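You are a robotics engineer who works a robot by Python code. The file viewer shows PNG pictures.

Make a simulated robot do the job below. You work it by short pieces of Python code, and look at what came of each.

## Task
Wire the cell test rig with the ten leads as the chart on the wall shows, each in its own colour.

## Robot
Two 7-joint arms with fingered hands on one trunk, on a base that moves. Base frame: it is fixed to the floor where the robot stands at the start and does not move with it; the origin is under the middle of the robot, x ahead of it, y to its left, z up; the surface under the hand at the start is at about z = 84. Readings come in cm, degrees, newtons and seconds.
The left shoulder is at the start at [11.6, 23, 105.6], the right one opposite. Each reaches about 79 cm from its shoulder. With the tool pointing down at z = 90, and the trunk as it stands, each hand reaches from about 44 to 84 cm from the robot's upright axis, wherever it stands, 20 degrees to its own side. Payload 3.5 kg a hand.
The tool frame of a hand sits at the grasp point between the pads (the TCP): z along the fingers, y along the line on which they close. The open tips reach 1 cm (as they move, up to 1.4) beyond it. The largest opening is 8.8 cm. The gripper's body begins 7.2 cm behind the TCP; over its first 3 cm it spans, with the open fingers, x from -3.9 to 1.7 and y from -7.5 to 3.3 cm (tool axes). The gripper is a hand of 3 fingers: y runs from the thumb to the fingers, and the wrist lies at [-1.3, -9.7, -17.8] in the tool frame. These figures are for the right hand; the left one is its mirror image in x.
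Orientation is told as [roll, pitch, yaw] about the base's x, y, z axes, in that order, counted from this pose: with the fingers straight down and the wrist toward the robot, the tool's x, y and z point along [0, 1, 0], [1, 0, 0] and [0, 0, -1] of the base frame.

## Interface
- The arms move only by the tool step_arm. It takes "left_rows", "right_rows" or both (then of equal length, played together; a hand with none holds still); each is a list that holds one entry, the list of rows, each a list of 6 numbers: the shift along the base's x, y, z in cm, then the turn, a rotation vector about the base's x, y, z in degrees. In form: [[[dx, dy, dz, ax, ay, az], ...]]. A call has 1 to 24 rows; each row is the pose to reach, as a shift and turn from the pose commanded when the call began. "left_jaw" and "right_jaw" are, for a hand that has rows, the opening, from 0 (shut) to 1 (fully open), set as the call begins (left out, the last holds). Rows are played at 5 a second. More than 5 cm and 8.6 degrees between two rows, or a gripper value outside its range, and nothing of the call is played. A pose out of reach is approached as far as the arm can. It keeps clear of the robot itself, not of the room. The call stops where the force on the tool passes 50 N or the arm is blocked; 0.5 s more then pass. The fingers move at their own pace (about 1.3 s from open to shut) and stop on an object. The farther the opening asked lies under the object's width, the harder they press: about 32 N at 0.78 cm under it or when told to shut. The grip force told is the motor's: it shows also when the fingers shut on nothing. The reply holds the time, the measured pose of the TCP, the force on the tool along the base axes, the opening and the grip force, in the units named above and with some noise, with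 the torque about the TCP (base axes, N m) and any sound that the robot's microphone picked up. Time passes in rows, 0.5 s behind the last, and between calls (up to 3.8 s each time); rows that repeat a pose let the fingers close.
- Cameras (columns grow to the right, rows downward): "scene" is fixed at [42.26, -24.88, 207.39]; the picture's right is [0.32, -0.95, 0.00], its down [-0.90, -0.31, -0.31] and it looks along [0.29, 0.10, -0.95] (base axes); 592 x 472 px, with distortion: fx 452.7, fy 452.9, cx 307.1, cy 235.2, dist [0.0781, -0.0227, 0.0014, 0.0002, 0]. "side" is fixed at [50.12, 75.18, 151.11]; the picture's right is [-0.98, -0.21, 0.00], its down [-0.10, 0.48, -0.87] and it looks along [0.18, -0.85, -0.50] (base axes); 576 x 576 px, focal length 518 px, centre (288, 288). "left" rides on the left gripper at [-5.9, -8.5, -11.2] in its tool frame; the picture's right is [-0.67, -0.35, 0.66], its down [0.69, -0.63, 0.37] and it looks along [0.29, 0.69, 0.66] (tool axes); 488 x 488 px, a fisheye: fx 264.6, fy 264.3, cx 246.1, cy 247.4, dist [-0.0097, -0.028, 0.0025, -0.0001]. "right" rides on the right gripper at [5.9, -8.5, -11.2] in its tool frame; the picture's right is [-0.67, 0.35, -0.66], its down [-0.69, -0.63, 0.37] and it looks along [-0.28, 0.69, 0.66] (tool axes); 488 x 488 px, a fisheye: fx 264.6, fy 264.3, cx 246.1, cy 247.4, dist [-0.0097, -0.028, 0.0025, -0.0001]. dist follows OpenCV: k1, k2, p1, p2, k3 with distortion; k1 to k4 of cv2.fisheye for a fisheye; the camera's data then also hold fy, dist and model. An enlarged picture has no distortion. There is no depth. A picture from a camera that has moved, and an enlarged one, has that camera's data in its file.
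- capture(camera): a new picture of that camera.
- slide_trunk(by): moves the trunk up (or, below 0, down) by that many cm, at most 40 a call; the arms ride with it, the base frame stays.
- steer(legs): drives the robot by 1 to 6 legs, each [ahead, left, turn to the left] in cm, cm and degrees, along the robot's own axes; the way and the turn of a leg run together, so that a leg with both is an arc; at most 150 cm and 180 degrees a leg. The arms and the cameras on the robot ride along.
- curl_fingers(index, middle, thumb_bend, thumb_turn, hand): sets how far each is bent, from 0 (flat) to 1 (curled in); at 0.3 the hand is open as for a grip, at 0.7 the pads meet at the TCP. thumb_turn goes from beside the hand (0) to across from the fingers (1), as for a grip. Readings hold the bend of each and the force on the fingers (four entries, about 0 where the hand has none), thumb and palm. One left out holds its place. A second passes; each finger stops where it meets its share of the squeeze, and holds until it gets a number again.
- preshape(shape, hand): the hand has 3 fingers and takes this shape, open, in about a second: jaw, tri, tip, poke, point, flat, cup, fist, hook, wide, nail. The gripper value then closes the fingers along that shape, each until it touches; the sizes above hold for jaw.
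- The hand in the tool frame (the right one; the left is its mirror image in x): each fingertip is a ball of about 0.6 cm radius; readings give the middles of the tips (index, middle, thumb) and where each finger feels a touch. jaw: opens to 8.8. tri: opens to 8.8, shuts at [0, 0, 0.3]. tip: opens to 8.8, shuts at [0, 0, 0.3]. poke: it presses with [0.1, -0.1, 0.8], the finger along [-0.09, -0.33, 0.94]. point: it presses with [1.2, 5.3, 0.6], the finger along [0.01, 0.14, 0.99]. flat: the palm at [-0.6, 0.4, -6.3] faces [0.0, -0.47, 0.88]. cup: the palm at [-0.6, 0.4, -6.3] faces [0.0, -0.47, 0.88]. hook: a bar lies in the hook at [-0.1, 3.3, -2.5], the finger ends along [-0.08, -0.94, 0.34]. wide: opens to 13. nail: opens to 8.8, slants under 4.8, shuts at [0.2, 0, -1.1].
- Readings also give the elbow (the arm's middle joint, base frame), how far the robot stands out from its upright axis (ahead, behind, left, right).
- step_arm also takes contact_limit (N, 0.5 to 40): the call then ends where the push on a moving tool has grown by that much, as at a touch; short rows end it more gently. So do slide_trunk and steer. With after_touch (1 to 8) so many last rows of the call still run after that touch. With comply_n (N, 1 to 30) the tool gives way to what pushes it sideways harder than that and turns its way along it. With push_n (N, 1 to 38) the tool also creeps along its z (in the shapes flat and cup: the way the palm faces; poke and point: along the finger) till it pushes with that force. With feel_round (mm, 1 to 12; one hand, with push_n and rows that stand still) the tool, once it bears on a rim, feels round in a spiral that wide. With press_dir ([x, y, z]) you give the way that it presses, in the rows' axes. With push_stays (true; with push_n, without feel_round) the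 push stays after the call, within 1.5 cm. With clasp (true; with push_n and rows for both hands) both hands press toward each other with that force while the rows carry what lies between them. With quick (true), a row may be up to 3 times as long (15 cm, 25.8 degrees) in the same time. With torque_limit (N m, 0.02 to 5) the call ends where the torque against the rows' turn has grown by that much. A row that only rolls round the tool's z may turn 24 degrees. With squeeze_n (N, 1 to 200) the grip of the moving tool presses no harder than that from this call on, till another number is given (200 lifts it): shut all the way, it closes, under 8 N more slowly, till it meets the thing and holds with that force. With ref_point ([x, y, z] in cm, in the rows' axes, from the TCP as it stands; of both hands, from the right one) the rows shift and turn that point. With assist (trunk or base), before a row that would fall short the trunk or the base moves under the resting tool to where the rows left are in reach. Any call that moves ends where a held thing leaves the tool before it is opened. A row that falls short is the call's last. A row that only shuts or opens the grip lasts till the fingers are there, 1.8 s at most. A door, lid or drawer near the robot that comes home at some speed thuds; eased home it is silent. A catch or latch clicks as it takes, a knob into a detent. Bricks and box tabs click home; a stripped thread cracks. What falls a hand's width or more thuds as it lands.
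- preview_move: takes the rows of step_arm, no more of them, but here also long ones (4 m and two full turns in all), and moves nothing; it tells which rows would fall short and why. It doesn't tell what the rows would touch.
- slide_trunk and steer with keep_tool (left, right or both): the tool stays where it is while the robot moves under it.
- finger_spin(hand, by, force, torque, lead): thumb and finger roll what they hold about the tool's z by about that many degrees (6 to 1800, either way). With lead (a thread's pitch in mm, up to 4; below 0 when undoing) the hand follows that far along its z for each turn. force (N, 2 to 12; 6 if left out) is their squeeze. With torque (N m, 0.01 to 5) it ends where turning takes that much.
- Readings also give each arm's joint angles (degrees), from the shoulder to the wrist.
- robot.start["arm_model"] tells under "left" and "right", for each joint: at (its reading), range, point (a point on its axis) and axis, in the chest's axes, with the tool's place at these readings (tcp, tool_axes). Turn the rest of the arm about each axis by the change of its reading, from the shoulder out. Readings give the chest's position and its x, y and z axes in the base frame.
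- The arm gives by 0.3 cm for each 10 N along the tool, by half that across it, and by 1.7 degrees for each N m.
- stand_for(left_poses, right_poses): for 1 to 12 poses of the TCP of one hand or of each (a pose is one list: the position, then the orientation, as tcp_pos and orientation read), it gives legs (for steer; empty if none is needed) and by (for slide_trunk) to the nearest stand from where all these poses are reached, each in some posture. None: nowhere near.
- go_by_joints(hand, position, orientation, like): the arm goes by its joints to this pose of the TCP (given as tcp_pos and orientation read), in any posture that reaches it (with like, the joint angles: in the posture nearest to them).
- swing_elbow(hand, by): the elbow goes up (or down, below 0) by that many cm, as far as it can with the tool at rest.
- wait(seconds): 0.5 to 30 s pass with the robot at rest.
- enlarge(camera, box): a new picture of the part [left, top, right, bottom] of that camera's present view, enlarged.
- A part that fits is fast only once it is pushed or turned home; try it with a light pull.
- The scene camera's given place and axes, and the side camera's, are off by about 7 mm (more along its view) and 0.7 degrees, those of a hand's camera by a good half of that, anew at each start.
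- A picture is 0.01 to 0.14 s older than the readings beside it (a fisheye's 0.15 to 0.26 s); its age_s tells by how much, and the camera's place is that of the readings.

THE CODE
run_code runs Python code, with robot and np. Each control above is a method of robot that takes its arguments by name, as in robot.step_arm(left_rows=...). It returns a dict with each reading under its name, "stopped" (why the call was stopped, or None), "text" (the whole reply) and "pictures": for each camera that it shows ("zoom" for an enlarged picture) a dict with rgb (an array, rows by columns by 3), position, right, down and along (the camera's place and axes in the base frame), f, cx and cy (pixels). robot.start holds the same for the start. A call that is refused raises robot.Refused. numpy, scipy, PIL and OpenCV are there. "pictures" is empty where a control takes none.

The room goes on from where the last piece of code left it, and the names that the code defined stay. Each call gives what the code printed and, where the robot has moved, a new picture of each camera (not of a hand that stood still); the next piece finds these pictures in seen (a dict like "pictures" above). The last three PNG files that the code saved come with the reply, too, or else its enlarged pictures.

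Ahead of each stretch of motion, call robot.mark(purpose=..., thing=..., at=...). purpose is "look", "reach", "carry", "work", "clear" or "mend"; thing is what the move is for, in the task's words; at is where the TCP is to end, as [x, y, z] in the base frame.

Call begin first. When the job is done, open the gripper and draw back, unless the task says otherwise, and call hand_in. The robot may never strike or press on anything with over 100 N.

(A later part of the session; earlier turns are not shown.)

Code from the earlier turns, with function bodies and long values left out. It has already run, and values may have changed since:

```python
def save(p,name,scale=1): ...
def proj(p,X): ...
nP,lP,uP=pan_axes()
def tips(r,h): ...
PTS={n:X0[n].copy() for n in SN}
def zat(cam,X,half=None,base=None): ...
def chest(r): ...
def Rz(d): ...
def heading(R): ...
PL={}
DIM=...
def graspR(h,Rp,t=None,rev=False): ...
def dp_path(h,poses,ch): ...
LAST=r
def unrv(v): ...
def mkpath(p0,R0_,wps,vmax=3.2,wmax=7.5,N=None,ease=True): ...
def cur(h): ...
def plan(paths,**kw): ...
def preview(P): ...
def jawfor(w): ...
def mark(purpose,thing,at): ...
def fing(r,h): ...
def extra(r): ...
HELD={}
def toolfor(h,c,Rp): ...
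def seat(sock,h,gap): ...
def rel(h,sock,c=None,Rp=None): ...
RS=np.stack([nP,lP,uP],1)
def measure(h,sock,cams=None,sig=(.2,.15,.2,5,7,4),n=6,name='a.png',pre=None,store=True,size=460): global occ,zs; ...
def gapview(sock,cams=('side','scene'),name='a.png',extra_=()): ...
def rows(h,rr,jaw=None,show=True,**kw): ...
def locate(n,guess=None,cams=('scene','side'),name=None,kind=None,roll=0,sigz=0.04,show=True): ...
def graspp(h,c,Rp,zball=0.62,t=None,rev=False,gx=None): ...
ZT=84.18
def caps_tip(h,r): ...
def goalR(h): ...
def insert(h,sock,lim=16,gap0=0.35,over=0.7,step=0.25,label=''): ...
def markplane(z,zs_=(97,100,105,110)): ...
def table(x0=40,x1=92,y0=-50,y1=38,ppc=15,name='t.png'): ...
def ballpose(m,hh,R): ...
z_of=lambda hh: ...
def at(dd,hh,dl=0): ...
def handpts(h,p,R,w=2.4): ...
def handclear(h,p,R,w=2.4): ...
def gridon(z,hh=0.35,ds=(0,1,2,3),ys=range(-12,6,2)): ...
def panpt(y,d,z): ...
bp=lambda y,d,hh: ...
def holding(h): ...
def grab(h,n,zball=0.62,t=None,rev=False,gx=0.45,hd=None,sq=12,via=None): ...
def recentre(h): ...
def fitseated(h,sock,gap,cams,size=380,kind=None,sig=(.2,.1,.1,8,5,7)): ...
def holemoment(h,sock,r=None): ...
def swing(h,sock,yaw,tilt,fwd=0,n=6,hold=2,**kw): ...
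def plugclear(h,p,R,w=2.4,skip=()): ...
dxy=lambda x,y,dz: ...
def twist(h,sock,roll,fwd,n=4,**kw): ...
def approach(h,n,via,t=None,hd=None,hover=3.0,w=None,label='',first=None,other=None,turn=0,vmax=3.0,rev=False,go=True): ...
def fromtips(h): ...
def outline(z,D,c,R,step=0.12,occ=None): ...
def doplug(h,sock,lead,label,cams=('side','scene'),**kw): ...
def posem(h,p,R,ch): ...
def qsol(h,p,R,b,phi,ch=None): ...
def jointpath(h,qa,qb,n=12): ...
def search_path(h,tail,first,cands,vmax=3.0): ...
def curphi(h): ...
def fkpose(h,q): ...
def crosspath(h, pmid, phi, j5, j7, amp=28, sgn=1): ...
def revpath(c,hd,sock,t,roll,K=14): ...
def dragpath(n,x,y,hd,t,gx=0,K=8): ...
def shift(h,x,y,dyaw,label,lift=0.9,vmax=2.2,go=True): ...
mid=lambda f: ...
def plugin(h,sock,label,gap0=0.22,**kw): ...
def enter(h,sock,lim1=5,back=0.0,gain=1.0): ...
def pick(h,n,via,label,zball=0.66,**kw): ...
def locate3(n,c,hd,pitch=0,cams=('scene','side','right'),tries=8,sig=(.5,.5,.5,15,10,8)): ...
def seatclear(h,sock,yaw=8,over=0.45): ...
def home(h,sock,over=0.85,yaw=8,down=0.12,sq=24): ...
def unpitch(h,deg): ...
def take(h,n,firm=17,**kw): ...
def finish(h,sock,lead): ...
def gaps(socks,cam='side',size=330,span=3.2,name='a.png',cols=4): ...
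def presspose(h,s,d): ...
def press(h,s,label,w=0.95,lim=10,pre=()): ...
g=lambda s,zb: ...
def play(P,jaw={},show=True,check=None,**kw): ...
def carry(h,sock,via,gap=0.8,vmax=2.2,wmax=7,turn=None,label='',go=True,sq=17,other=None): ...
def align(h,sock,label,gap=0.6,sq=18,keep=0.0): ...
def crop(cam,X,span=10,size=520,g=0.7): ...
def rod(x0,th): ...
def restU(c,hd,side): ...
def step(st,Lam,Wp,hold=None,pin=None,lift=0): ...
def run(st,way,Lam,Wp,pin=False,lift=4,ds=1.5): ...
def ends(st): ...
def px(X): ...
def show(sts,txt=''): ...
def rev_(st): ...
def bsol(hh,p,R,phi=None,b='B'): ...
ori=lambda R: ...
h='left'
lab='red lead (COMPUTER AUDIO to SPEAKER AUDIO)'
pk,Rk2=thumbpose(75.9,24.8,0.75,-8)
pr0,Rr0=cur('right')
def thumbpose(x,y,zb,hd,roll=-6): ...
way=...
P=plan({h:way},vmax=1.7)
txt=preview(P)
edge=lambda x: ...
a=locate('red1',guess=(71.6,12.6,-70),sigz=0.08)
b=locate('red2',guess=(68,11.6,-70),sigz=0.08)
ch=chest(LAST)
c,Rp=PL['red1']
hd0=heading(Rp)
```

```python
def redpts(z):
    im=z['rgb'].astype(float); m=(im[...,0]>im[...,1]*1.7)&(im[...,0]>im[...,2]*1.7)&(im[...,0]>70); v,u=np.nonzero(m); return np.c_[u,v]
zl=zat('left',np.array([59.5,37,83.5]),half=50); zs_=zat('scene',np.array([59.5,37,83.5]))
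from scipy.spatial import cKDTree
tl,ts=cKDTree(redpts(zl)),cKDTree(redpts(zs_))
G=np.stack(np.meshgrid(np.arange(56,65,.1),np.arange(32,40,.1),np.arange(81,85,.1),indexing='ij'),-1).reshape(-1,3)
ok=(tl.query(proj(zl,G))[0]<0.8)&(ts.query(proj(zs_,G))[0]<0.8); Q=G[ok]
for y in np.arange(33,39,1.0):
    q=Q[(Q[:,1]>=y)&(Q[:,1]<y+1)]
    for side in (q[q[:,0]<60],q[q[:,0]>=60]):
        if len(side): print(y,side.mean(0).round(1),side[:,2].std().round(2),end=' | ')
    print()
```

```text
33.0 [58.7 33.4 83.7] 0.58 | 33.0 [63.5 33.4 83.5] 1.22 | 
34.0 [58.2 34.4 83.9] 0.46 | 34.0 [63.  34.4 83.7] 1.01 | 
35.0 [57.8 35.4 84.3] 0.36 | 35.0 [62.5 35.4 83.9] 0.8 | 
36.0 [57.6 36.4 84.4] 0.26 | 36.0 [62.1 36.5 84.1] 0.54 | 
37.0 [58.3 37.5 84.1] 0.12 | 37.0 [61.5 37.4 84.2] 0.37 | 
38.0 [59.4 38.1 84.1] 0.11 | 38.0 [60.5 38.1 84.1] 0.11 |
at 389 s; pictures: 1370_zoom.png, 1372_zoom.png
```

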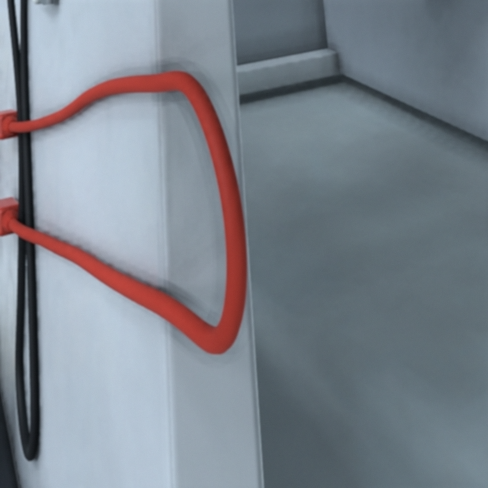

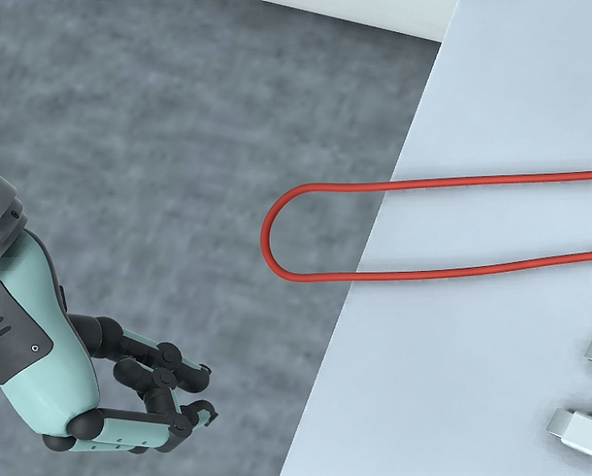

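```python
def midpose(x,y,z,hd,t=4,roll=-13):
    R=graspR(h,Rz(hd)@unrv(np.array([roll,0,0.])),t); return np.array([x,y,z])-R@np.array([-0.08,-0.05,0.3]),R
p0,R0_=cur(h)
way=[(p0+[0.5,0,2.2],R0_),midpose(57,36.6,87.6,-64,12,-11),midpose(59.8,36.1,86,-70),midpose(59.8,36.1,83.6,-70),midpose(57.5,37.3,83.5,-66),midpose(53,37.7,83.45,-60),midpose(49.6,37.2,83.45,-55)]
P=plan({h:way},vmax=1.5); P[h]+=[P[h][-1]]; txt=preview(P); print(txt,len(P[h])); print(np.array([p for p,R in P[h]]).round(1))
```

```text
every row is in reach
left fingertips at the last pose, as now bent (base frame): [[48.8, 36.8, 83.6], [50.9, 37.4, 87.5], [50.3, 37.7, 83.3]] 20
[[51.  37.6 84.6]
 [51.2 37.6 85.7]
 [52.1 37.5 86.8]
 [53.4 37.3 87.3]
 [54.7 37.  87.7]
 [56.1 36.8 87.9]
 [57.5 36.5 87.9]
 [58.8 36.2 87.4]
 [59.8 36.1 86.4]
 [59.8 36.1 85. ]
 [59.5 36.2 83.9]
 [58.3 37.  83.8]
 [57.  37.3 83.8]
 [55.5 37.5 83.8]
 [54.1 37.6 83.8]
 [52.7 37.7 83.8]
 [51.3 37.5 83.8]
 [50.2 37.3 83.8]
 [49.7 37.2 83.8]
 [49.7 37.2 83.8]]
at 389 s; pictures: scene, side
```

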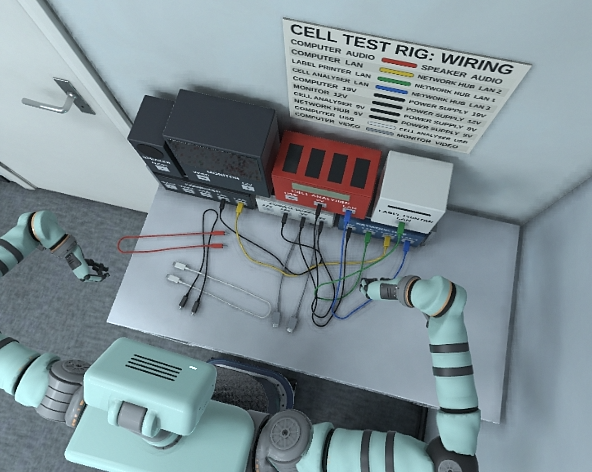

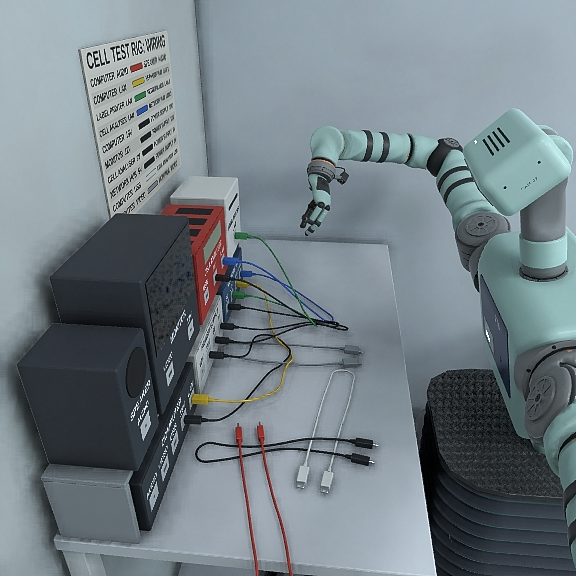

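```python
mark('mend','red lead, whose loop slipped off the fingertips',way[-1][0]); r=play(P); extra(r); fing(r,h)
im=table(x0=42,x1=86,y0=-12,y1=45,ppc=20)
```

```text
t 393.6 stopped: None
  left [49.56 37.17 83.83] [   3.8  -12.9 -145.6] F [ 0.2  0.1 -1. ] w 0.3 g 0.0 q [ 61.  90. -64.  98. -92. 125.   4.]
  tips [[-0.11, 0.82, 0.34], [0.77, -0.31, -3.9], [-0.05, -0.94, 0.27]] ff [0.0, 0.0, 0.1, 0.0, 0.0, 0.1] M [-0.02, -0.01, -0.05] | base z [83.68 87.6  83.35]
at 394 s; pictures: scene, left, side, t.png
```

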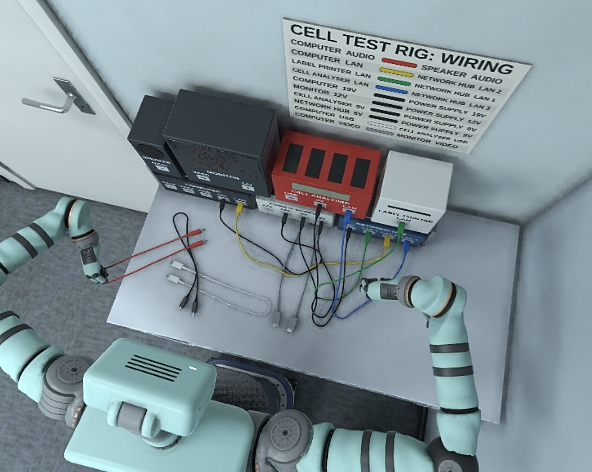

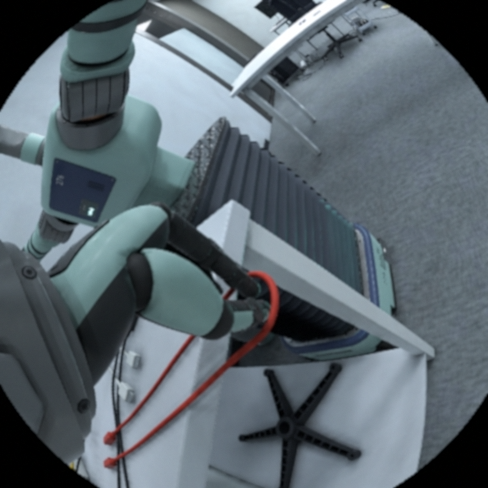

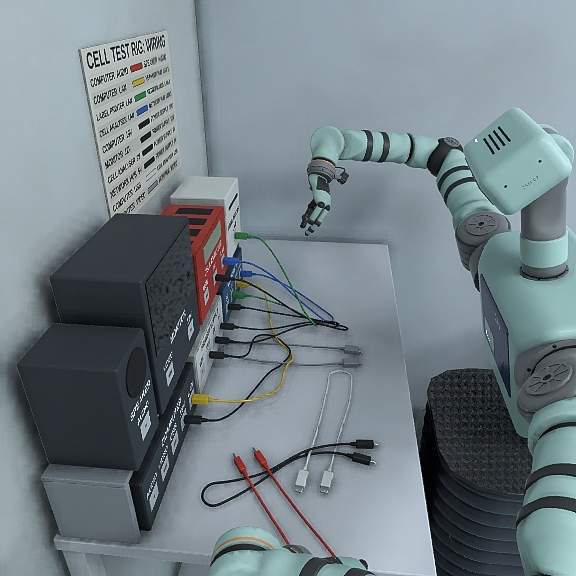

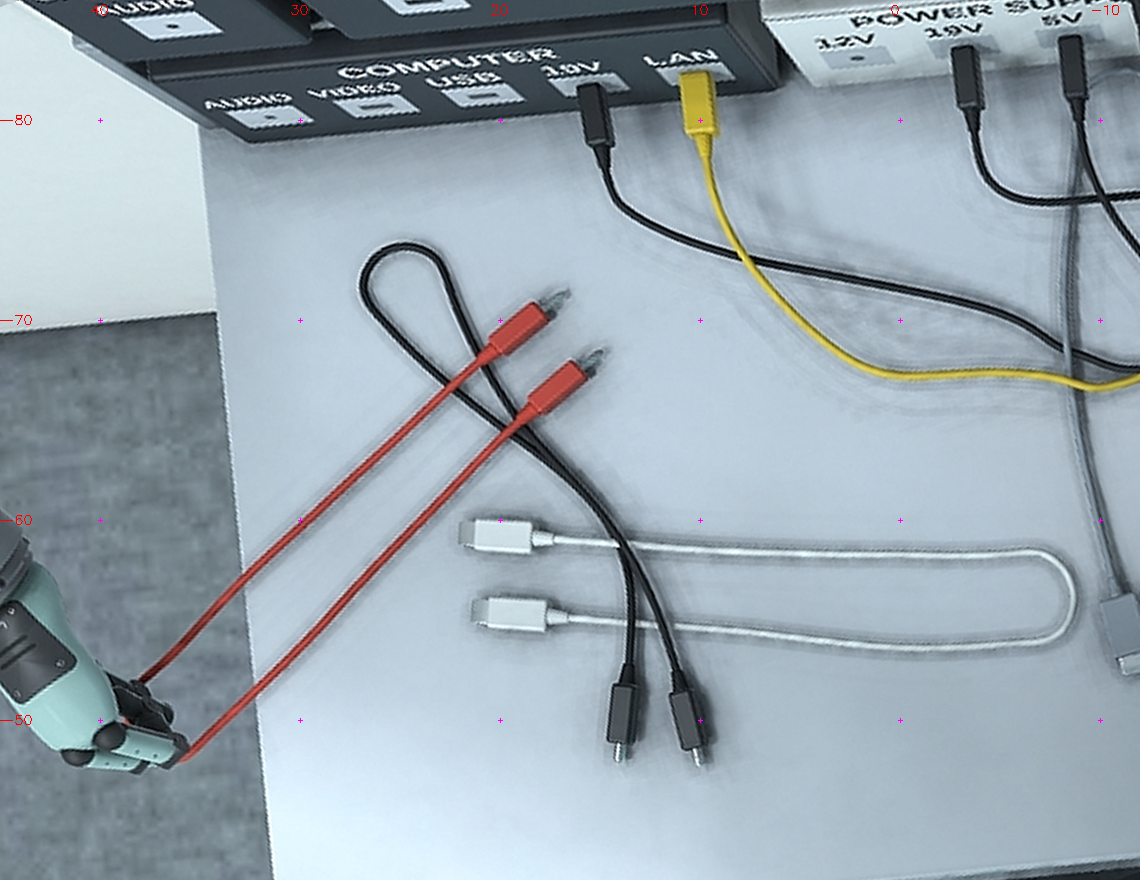

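```python
a=locate('red1',guess=(69.6,19.2,-50),sigz=0.08); b=locate('red2',guess=(66.6,17.2,-50),sigz=0.08); save(np.hstack([a,b]),'c.png')
p0,R0_=cur(h); mark('clear','red lead',p0+[0.4,-0.4,3])
r=rows(h,[[0.2,-0.2,0.8],[0.4,-0.4,2.2],[1.0,-1.0,3.6]],show=False)
ok=approach(h,'red1',via=[((60,28,90.5),0.6)],first=[],label=lab,w=2.3,vmax=2.8)
if ok:
    old=PL['red1']; save(locate('red1',cams=('scene','side','left'),sigz=0.08),'b.png'); print(old[0])
```

```text
red1 [69.5  18.94 84.72] [ -0.2    1.68 -49.87] 0.78 d panel [10.55]
red2 [66.57 17.   84.71] [  0.06   1.96 -48.91] 0.76 d panel [13.67]
13 every row is in reach | clear 1.7 7.8 at grasp 1.7 8.3
t 397.4 stopped: None
  left [69.23 19.26 88.06] [  30.3   -0.5 -139.6] F [ 0.7 -0.8 -0.4] w 2.01 g 0.2 q [ 72.  62. -50.  85. -85.  99.  29.]
red1 [69.85 18.73 84.39] [  1.32   1.47 -50.05] 0.43 d panel [10.22]
[69.5  18.94 84.72]
at 397 s; pictures: scene, left, side, c.png, b.png
```

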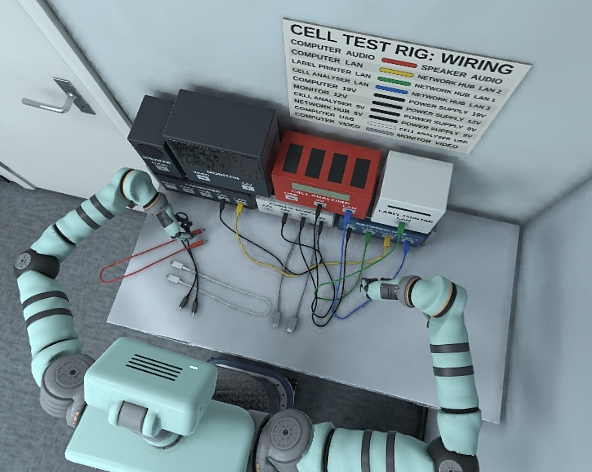

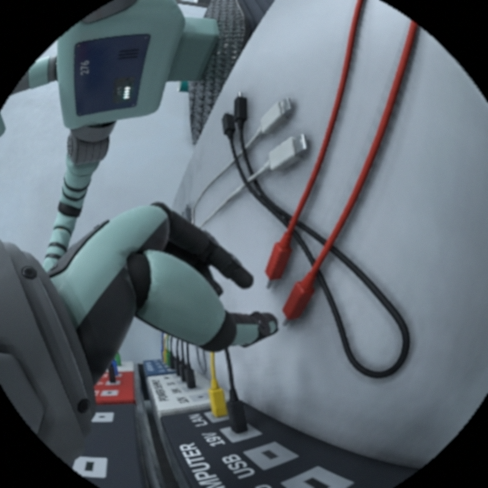

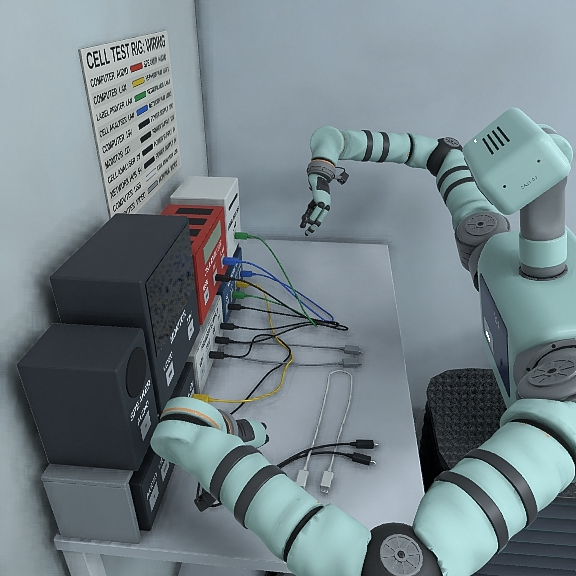

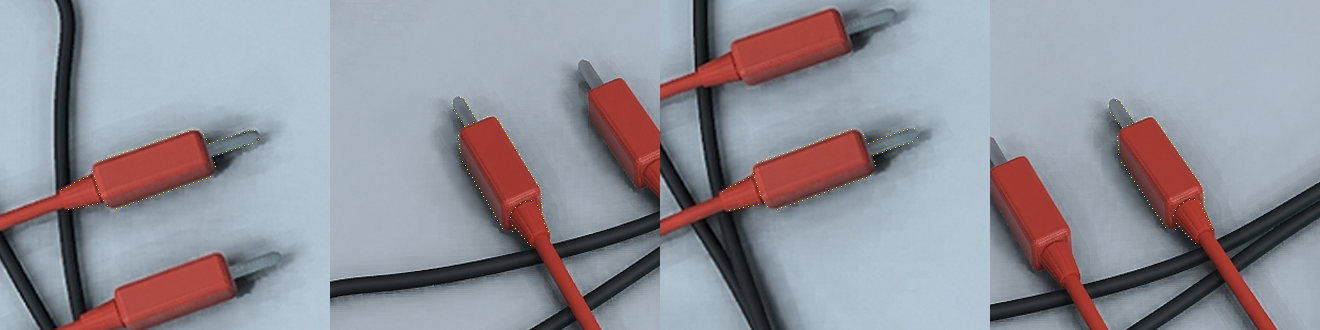

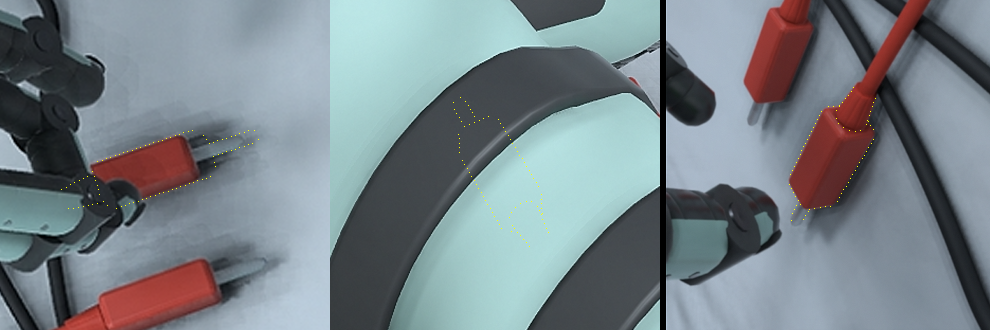

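```python
PL['red1']=old
if take(h,'red1',zball=0.63,gx=0.35,firm=14,sq=10):
    if carry(h,'C_AUD',via=[((69.8,22,89.5),0.35),((71.8,28.3,89.8),0.92)],label=lab,sq=14,vmax=1.8):
        fromtips(h); measure(h,'C_AUD',cams=[h,'side','scene','right'],size=340,sig=(.3,.15,.2,4,8,5),n=8,store=False)
```

```text
t 399.1 stopped: None
  left [69.23 19.18 85.04] [  29.9    0.2 -140. ] F [0.1 0.1 0.1] w 2.01 g 0.0 q [ 69.  60. -51.  84. -86.  97.  27.]
  tips [[0.02, 1.64, 0.31], [0.77, -0.23, -3.92], [-0.01, -1.73, 0.3]] ff [0.1, 0.0, 0.0, 0.1, 0.3, 0.1] M [-0.03, -0.01, 0.0] | base z [84.78 88.82 84.78]
  off by [-0.04  0.13  0.01]
t 400.2 stopped: None
  left [69.21 19.2  85.05] [  29.9    0.1 -140. ] F [ 0.1 -0.5  1.2] w 0.45 g 4.6 q [ 69.  60. -51.  85. -86.  97.  27.]
  tips [[-0.2, 0.96, 0.4], [0.69, -0.23, -4.11], [0.01, -0.87, 0.27]] ff [8.6, 0.0, 0.0, 0.0, 7.5, 0.0] M [-0.04, 0.03, 0.01] | base z [84.6  88.96 84.82]
  holding: True span 1.83 skew x,z [-0.21  0.13]
  holding: True span 1.96 skew x,z [-0.27  0.19]
14 every row is in reach hand clear 2.9 plugs 8.5
t 404.2 stopped: None
  left [74.88 29.33 88.39] [ 29.9  -6.1 -81.3] F [0.2 0.  0.1] w 0.63 g 5.7 q [ 54.  73. -35.  94. -88.  58.  89.]
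  tips [[-0.2, 0.96, 0.4], [0.74, -0.11, -4.9], [-0.13, -0.94, 0.22]] ff [6.1, 0.0, 0.0, 0.0, 6.2, 0.1] M [0.02, -0.02, -0.02] | base z [88.05 92.97 88.04]
  holding: True span 1.9 skew x,z [-0.07  0.18]
   fits [(np.float64(0.51), [-0.11, -0.01, 0.11, -0.53, 1.56, 3.36]), (np.float64(0.5), [-0.11, -0.01, 0.11, -0.55, 1.65, 3.21]), (np.float64(0.5), [-0.11, -0.01, 0.11, -0.49, 1.61, 3.29])]
  tip to C_AUD (in,left,up) [-1.    0.2  -0.07] plug roll/pitch(down+)/yaw [-0.76  1.46  6.09]
at 404 s; pictures: scene, left, side, a.png
```

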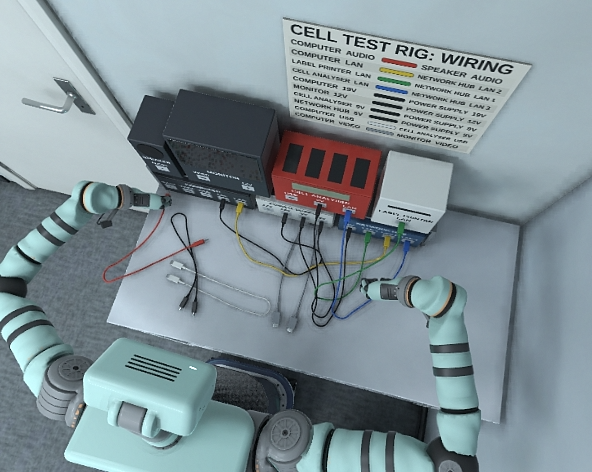

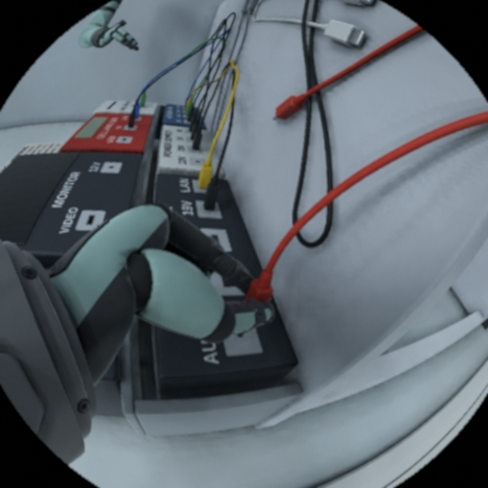

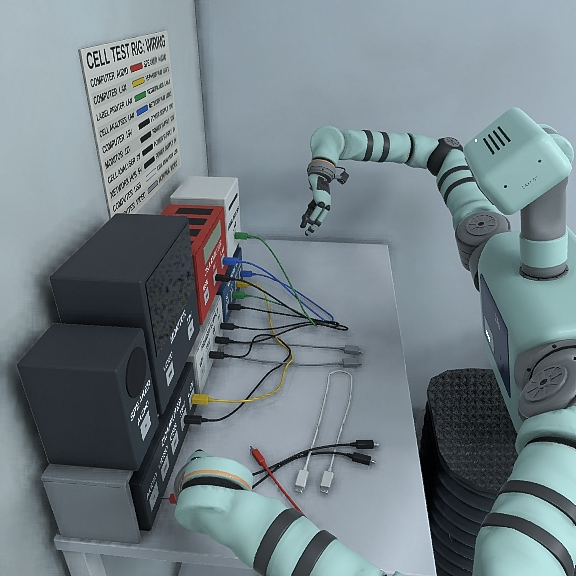

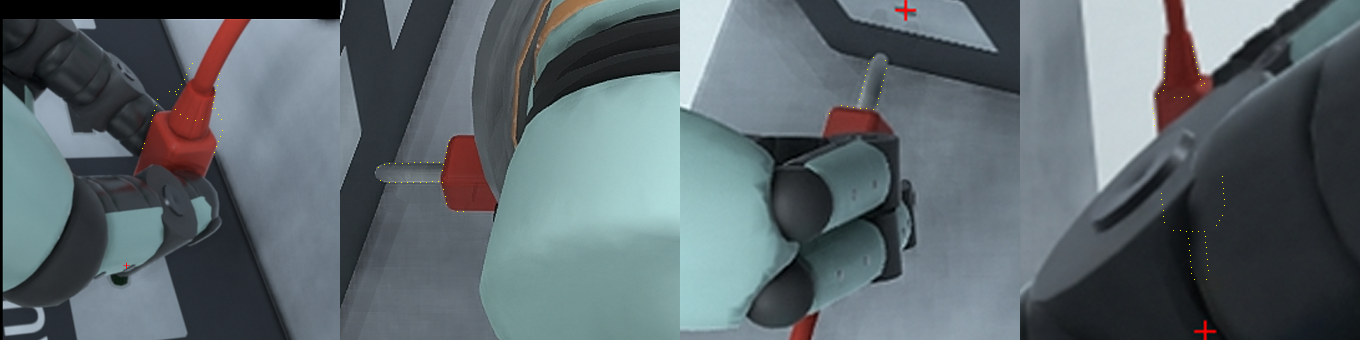

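```python
JW=[0.0]
def newjaw(): JW[0]=0.01 if JW[0]==0 else 0.0; return JW[0]
def align(h,sock,label,gap=0.6,sq=18,keep=0.0,jaw=0.0):
    L=DIM[HELD[h]['kind']]['L']; Rg=goalR(h)@unrv(np.array([0,-keep,0.])); mark('work',label,toolfor(h,seat(sock,h,-L),Rg)[0])
    p1,R1=toolfor(h,PTS[sock]-nP*gap-Rg[:,0]*(L+1.5),Rg); ps=mkpath(*cur(h),[(p1,R1)],vmax=0.5,wmax=3,ease=False)+[(p1,R1)]*2
    r=play({h:ps},jaw={h:jaw},squeeze_n=sq,contact_limit=4); fing(r,h); return r
measure(h,'C_AUD',cams=['side','scene'],size=420,sig=(.3,.15,.2,3,5,4),n=8,name='b.png')
align(h,'C_AUD','red lead into COMPUTER AUDIO',gap=0.4,sq=12,jaw=0.01)
fromtips(h); measure(h,'C_AUD',cams=['side','scene'],size=420,sig=(.2,.15,.2,3,4,4),n=8); save(gapview('C_AUD',(h,'side','scene')),'c.png')
```

```text
fits [(np.float64(0.75), [-0.09, -0.01, 0.02, -0.21, 0.22, 2.7]), (np.float64(0.75), [-0.09, -0.0, 0.03, -0.21, 0.29, 2.59]), (np.float64(0.75), [-0.09, -0.0, 0.03, -0.26, 0.2, 2.65])]
  tip to C_AUD (in,left,up) [-0.98  0.17 -0.08] plug roll/pitch(down+)/yaw [-0.49  0.1   5.45]
t 405.2 stopped: None
  left [75.41 29.5  88.62] [ 29.7  -6.2 -86.7] F [0.  0.  0.1] w 0.58 g 5.1 q [ 57.  71. -36.  89. -84.  64.  78.]
  tips [[-0.1, 0.84, 0.29], [0.74, -0.11, -4.9], [-0.05, -1.03, 0.3]] ff [5.6, 0.0, 0.1, 0.0, 5.7, 0.0] M [0.04, 0.0, -0.01] | base z [88.41 93.2  88.23]
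   fits [(np.float64(0.83), [0.09, -0.03, 0.0, 0.05, -0.92, 0.81]), (np.float64(0.83), [0.08, -0.02, 0.01, 0.04, -0.81, 0.7]), (np.float64(0.83), [0.08, -0.02, 0.01, 0.06, -0.76, 0.72])]
  tip to C_AUD (in,left,up) [-0.35 -0.02  0.19] plug roll/pitch(down+)/yaw [-4.12 -0.67 -1.86]
at 405 s; pictures: scene, left, side, b.png, a.png, c.png
```

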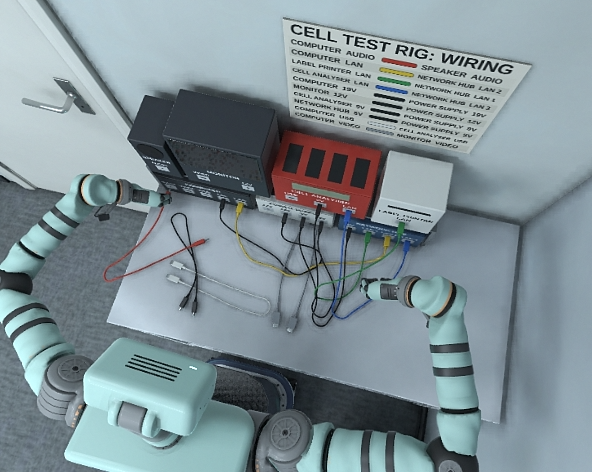

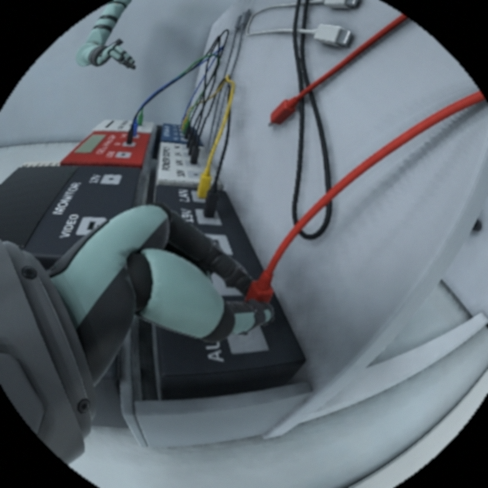

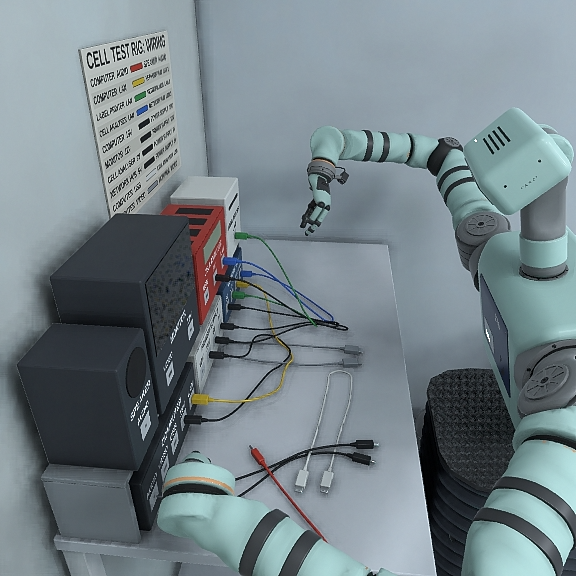

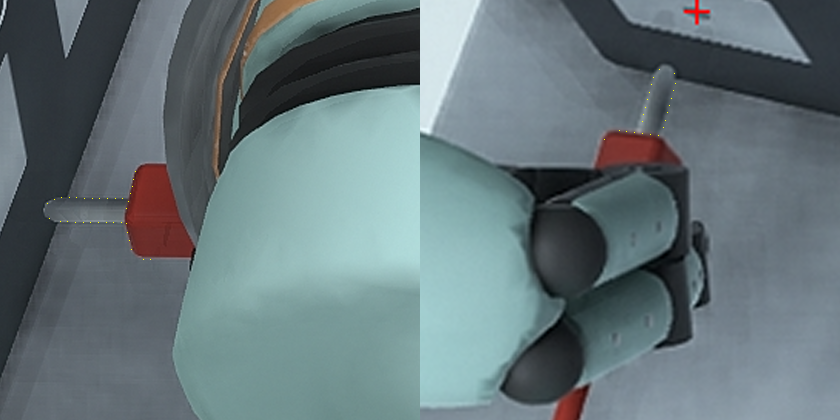

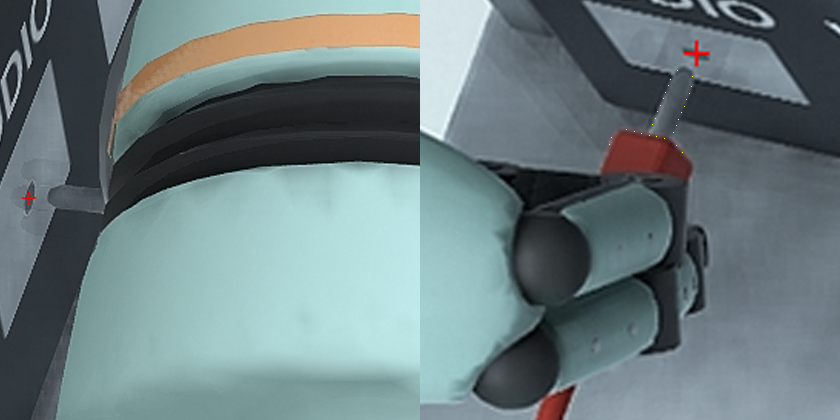

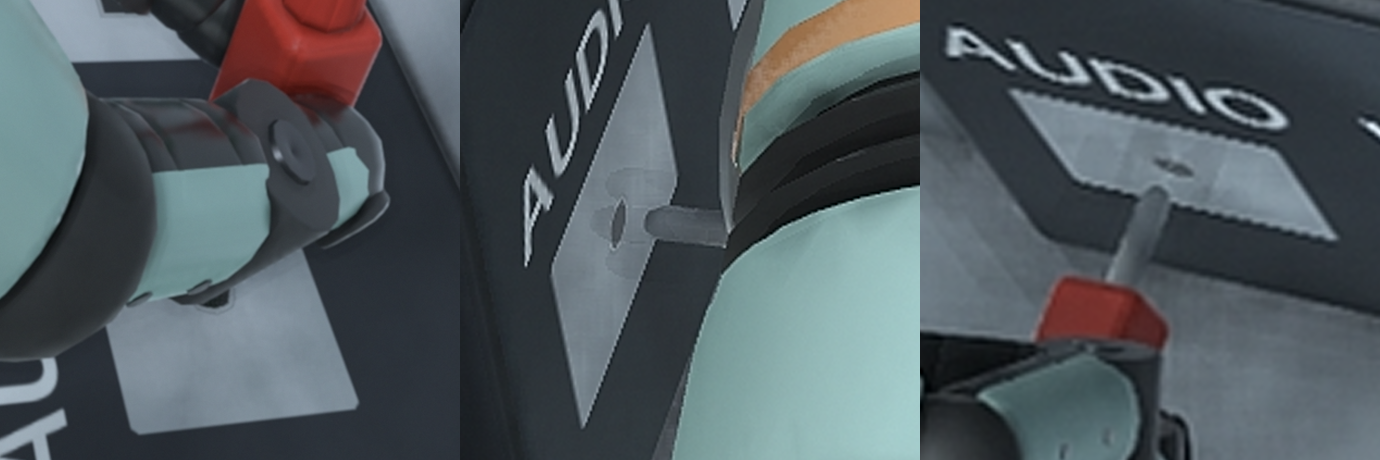

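```python
if enter(h,'C_AUD',lim1=3.5,gain=0.9):
    r=rows(h,[[0,0,0]]*3,jaw=0.0,squeeze_n=22); fing(r,h)
save(gapview('C_AUD',(h,'side','scene')),'a.png')
```

```text
tip to C_AUD (in,left,up) [-0.35 -0.02  0.19] plug roll/pitch(down+)/yaw [-4.12 -0.67 -1.86]
  tip to C_AUD (in,left,up) [ 0.62 -0.07  0.03] plug roll/pitch(down+)/yaw [-4.12 -0.67 -1.86]
  entry F [0.65 0.44 0.2 ] stopped in row 8 (left hand): the force on the tool changed by as much as was asked; the commanded pose now lies on the row's line, as far along as the tool got
t 408.3 stopped: None
  left [76.39 29.55 88.45] [ 29.7  -6.2 -86.7] F [ 0.4  0.  -0.5] w 0.7 g 10.0 q [ 58.  70. -37.  86. -85.  65.  77.]
  F in panel axes [ 0.4  -0.04 -0.5 ]
  tips [[-0.1, 0.84, 0.29], [0.74, -0.11, -4.9], [0.0, -0.97, 0.17]] ff [9.1, 0.0, 0.1, 0.0, 9.3, 0.0] M [-0.01, -0.01, 0.02] | base z [88.24 93.03 88.2 ]
at 408 s; pictures: scene, left, side, a.png
```

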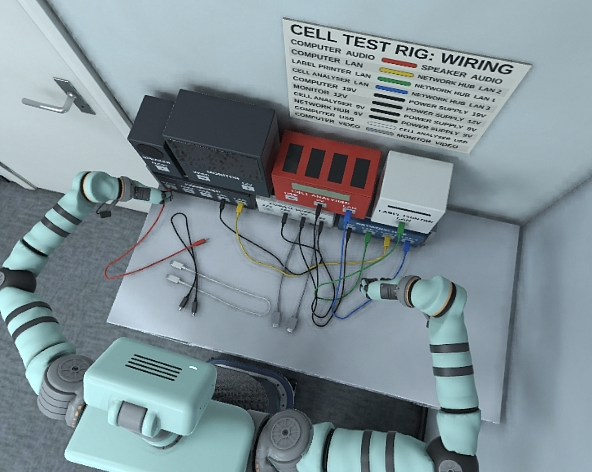

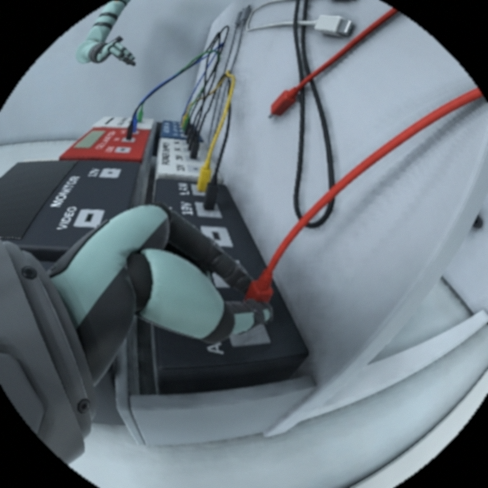

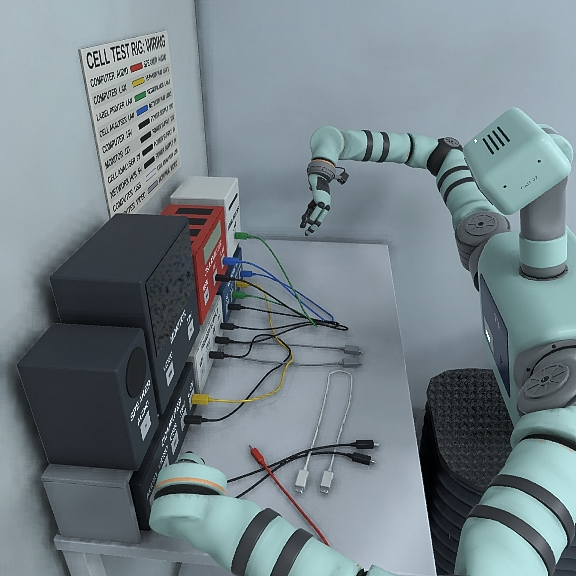

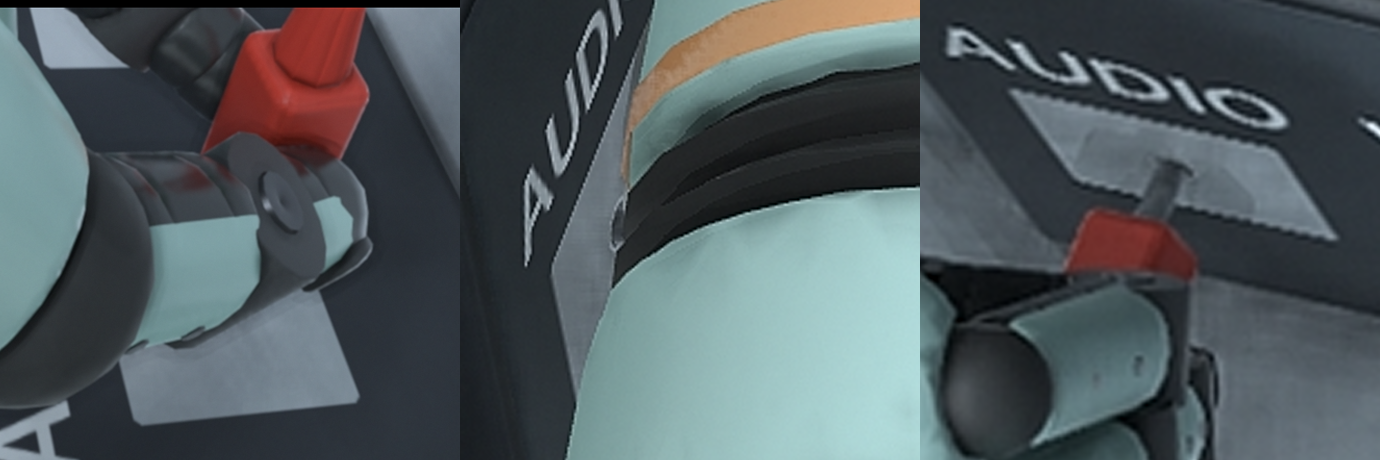

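```python
def home(h,sock,over=0.85,yaw=8,down=0.12,sq=24,jaw=0.0):
    L=DIM[HELD[h]['kind']]['L']; e=rel(h,sock)
    d2=L+over-e[0]; n=int(np.ceil(d2/0.2)); p0=cur(h)[0]; S=PTS[sock]; sg=1 if (cur(h)[1][:,1]@lP)>0 else -1; rr=[]
    if LAST[h+'_gripper_force']<sq-3: rr=[np.zeros(6)]*2
    for i in range(n):
        f=(i+1)/n; w=uP*yaw*sg*f; rr.append(np.r_[S+unrv(w)@(p0+nP*d2*f*0.35-S)-p0+nP*d2*f*0.65-uP*down*f,w])
    r=rows(h,rr+[rr[-1]]*2,jaw=jaw,squeeze_n=sq,contact_limit=26); fing(r,h); rel(h,sock); print('  moment at hole',holemoment(h,sock))
    return 'snap' in r['text']
print(seatclear(h,'C_AUD',7))
ok=home(h,'C_AUD',yaw=7,sq=22,jaw=0.01); print('SNAP' if ok else 'no snap')
save(gapview('C_AUD',(h,'side','scene')),'a.png')
if ok:
    finish(h,'C_AUD','red'); im=table(x0=42,x1=86,y0=-12,y1=45,ppc=18)
```

```text
[ 3.   2.7  6.4 12.1]
  tip to C_AUD (in,left,up) [ 0.63 -0.07  0.02] plug roll/pitch(down+)/yaw [-4.12 -0.67 -1.86]
t 411.1 stopped: None
  left [77.5  30.02 88.42] [ 29.8  -6.3 -94.1] F [-13.3  -2.4   2.5] w 0.6 g 21.7 q [ 63.  66. -39.  76. -82.  75.  61.]
  > heard: snap
  F in panel axes [-13.47  -1.06   2.5 ]
  tips [[-0.1, 0.84, 0.29], [0.66, -0.15, -4.93], [-0.3, -0.7, 0.23]] ff [24.1, 0.0, 0.1, 0.0, 22.4, 0.0] M [-0.01, 0.02, -0.04] | base z [88.21 92.98 88.  ]
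  tip to C_AUD (in,left,up) [ 1.75 -0.13 -0.01] plug roll/pitch(down+)/yaw [-4.22 -0.77 -9.25]
  moment at hole [0.37 2.47 2.45]
SNAP
  pull [ 0.77 -2.39  1.  ] moved [-0.18 -0.   -0.04]
t 413.9 stopped: None
  left [77.29 29.94 88.26] [ 29.9  -6.2 -93.9] F [-0.8  0.2  0.3] w 2.34 g 0.0 q [ 62.  67. -39.  78. -82.  74.  62.]
at 414 s; pictures: scene, left, side, a.png, t.png
```

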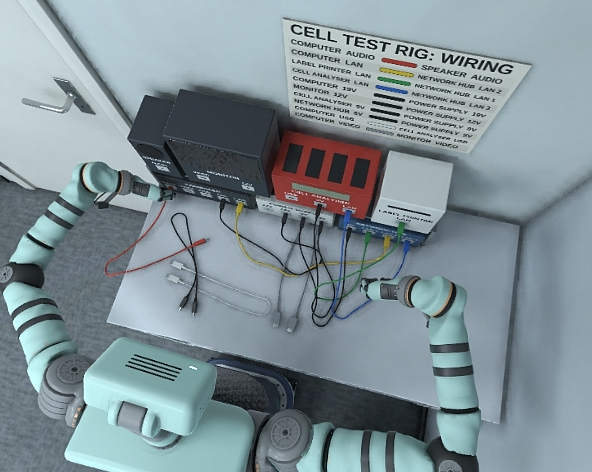

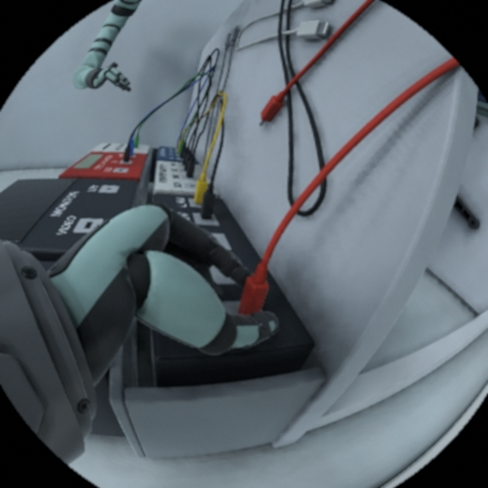

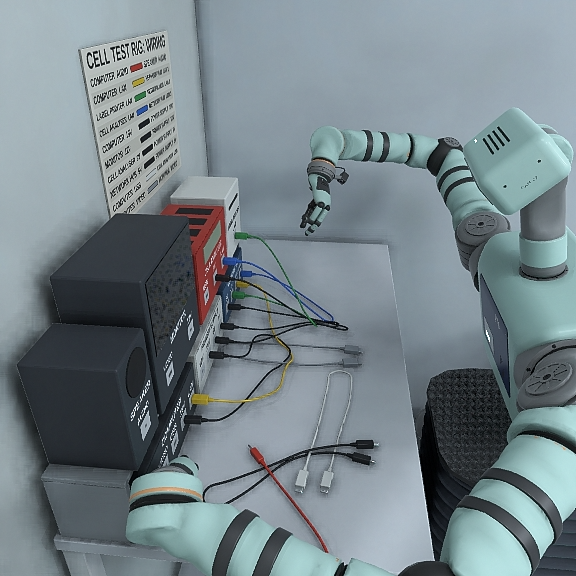

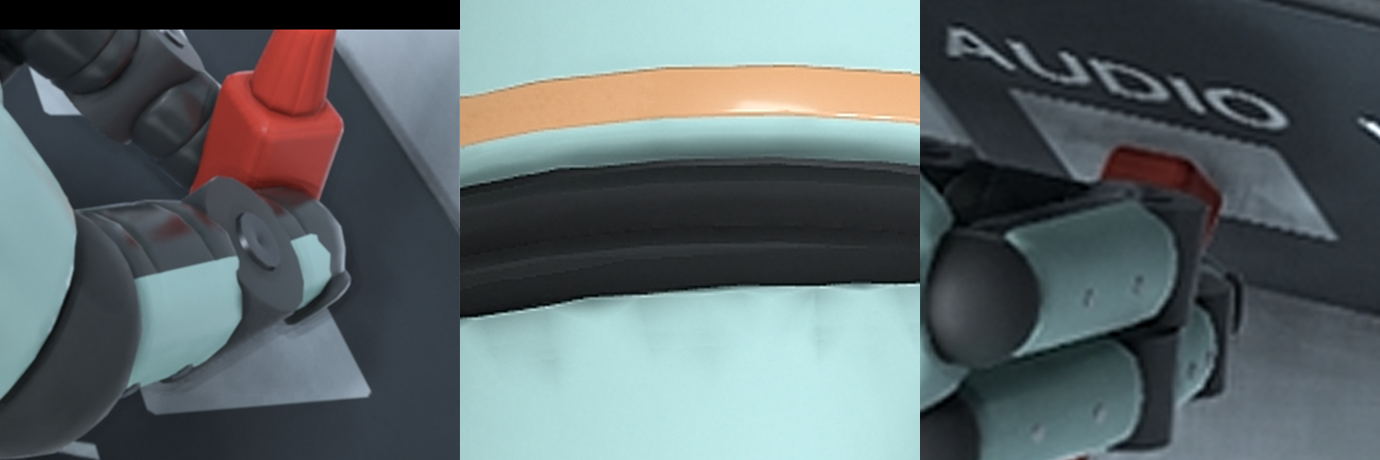

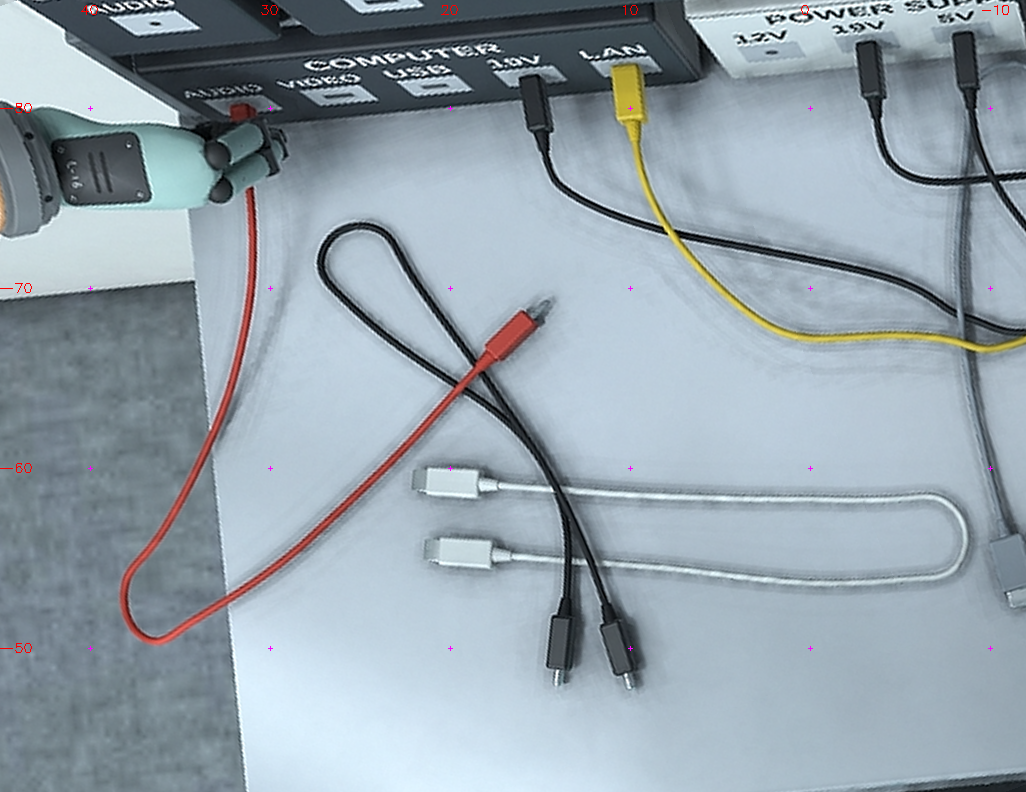

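```python
save(locate('red2',guess=(67.4,16.7,-46),sigz=0.08),'b.png')
if approach(h,'red2',via=[((70,23,92),0.55)],label=lab,w=2.3,vmax=2.6):
    if take(h,'red2',zball=0.66,gx=0.35,firm=14,sq=10):
        if carry(h,'SPK',via=[((68,19.5,91),0.25),((71.3,26.8,100.3),0.92)],label=lab,sq=14,vmax=1.9):
            fromtips(h); measure(h,'SPK',cams=['side','scene'],size=420,sig=(.3,.15,.2,4,6,5),n=8); save(gapview('SPK',(h,'side','scene')),'c.png')
```

```text
red2 [67.29 16.5  84.71] [  0.16   1.62 -45.52] 0.75 d panel [12.99]
12 every row is in reach | clear 4.0 3.7 at grasp 5.1 8.4
t 416.6 stopped: None
  left [66.9  16.96 88.08] [  29.7    0.  -135.6] F [0.5 0.7 0.2] w 2.35 g 0.0 q [ 68.  64. -47.  96. -85.  90.  42.]
t 418.4 stopped: None
  left [66.81 16.68 85.11] [  29.8    0.  -135.6] F [0.7 0.4 1.5] w 2.35 g 0.1 q [ 65.  62. -48.  95. -86.  88.  41.]
  tips [[-0.03, 1.66, 0.4], [0.71, -0.42, -3.92], [-0.05, -1.77, 0.18]] ff [1.6, 0.0, 0.1, 0.0, 0.1, 0.1] M [-0.06, 0.02, 0.01] | base z [84.75 88.86 84.93]
  off by [ 0.14  0.17 -0.03]
  corrected, off by [-0.18  0.02  0.08] None
t 420.8 stopped: None
  left [67.14 16.83 84.99] [  30.5    0.1 -135.5] F [-0.2  0.3  0.5] w 1.49 g 10.5 q [ 65.  62. -48.  95. -86.  87.  40.]
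  tips [[-0.07, 0.82, 0.18], [0.65, -0.27, -4.84], [-0.09, -0.97, 0.05]] ff [6.5, 0.0, 0.0, 0.0, 6.5, 0.0] M [-0.02, 0.0, -0.01] | base z [84.8  89.49 84.9 ]
  holding: True span 1.79 skew x,z [0.02 0.13]
  holding: True span 1.7 skew x,z [-0.04  0.05]
16 every row is in reach hand clear 3.1 plugs 8.7
t 425.0 stopped: None
  left [ 75.13  27.96 101.07] [ 30.2  -1.5 -83.9] F [-0.3  0.4  0.2] w 1.13 g 13.9 q [ 73.  76. -38.  93. -92.  75.  92.]
  tips [[-0.07, 0.82, 0.18], [0.71, -0.23, -4.88], [-0.22, -0.97, 0.15]] ff [11.3, 0.0, 0.0, 0.0, 11.3, 0.0] M [0.0, -0.02, -0.02] | base z [100.9  105.64 100.8 ]
  holding: True span 1.79 skew x,z [0.15 0.03]
   fits [(np.float64(0.81), [0.1, -0.03, -0.08, 0.47, -1.89, 0.03]), (np.float64(0.81), [0.1, -0.03, -0.08, 0.33, -2.0, 0.11]), (np.float64(0.81), [0.1, -0.03, -0.08, 0.33, -1.89, -0.01])]
  tip to SPK (in,left,up) [-0.69  0.29  0.16] plug roll/pitch(down+)/yaw [-1.7  -1.53  3.63]
at 425 s; pictures: scene, left, side, b.png, a.png, c.png
```

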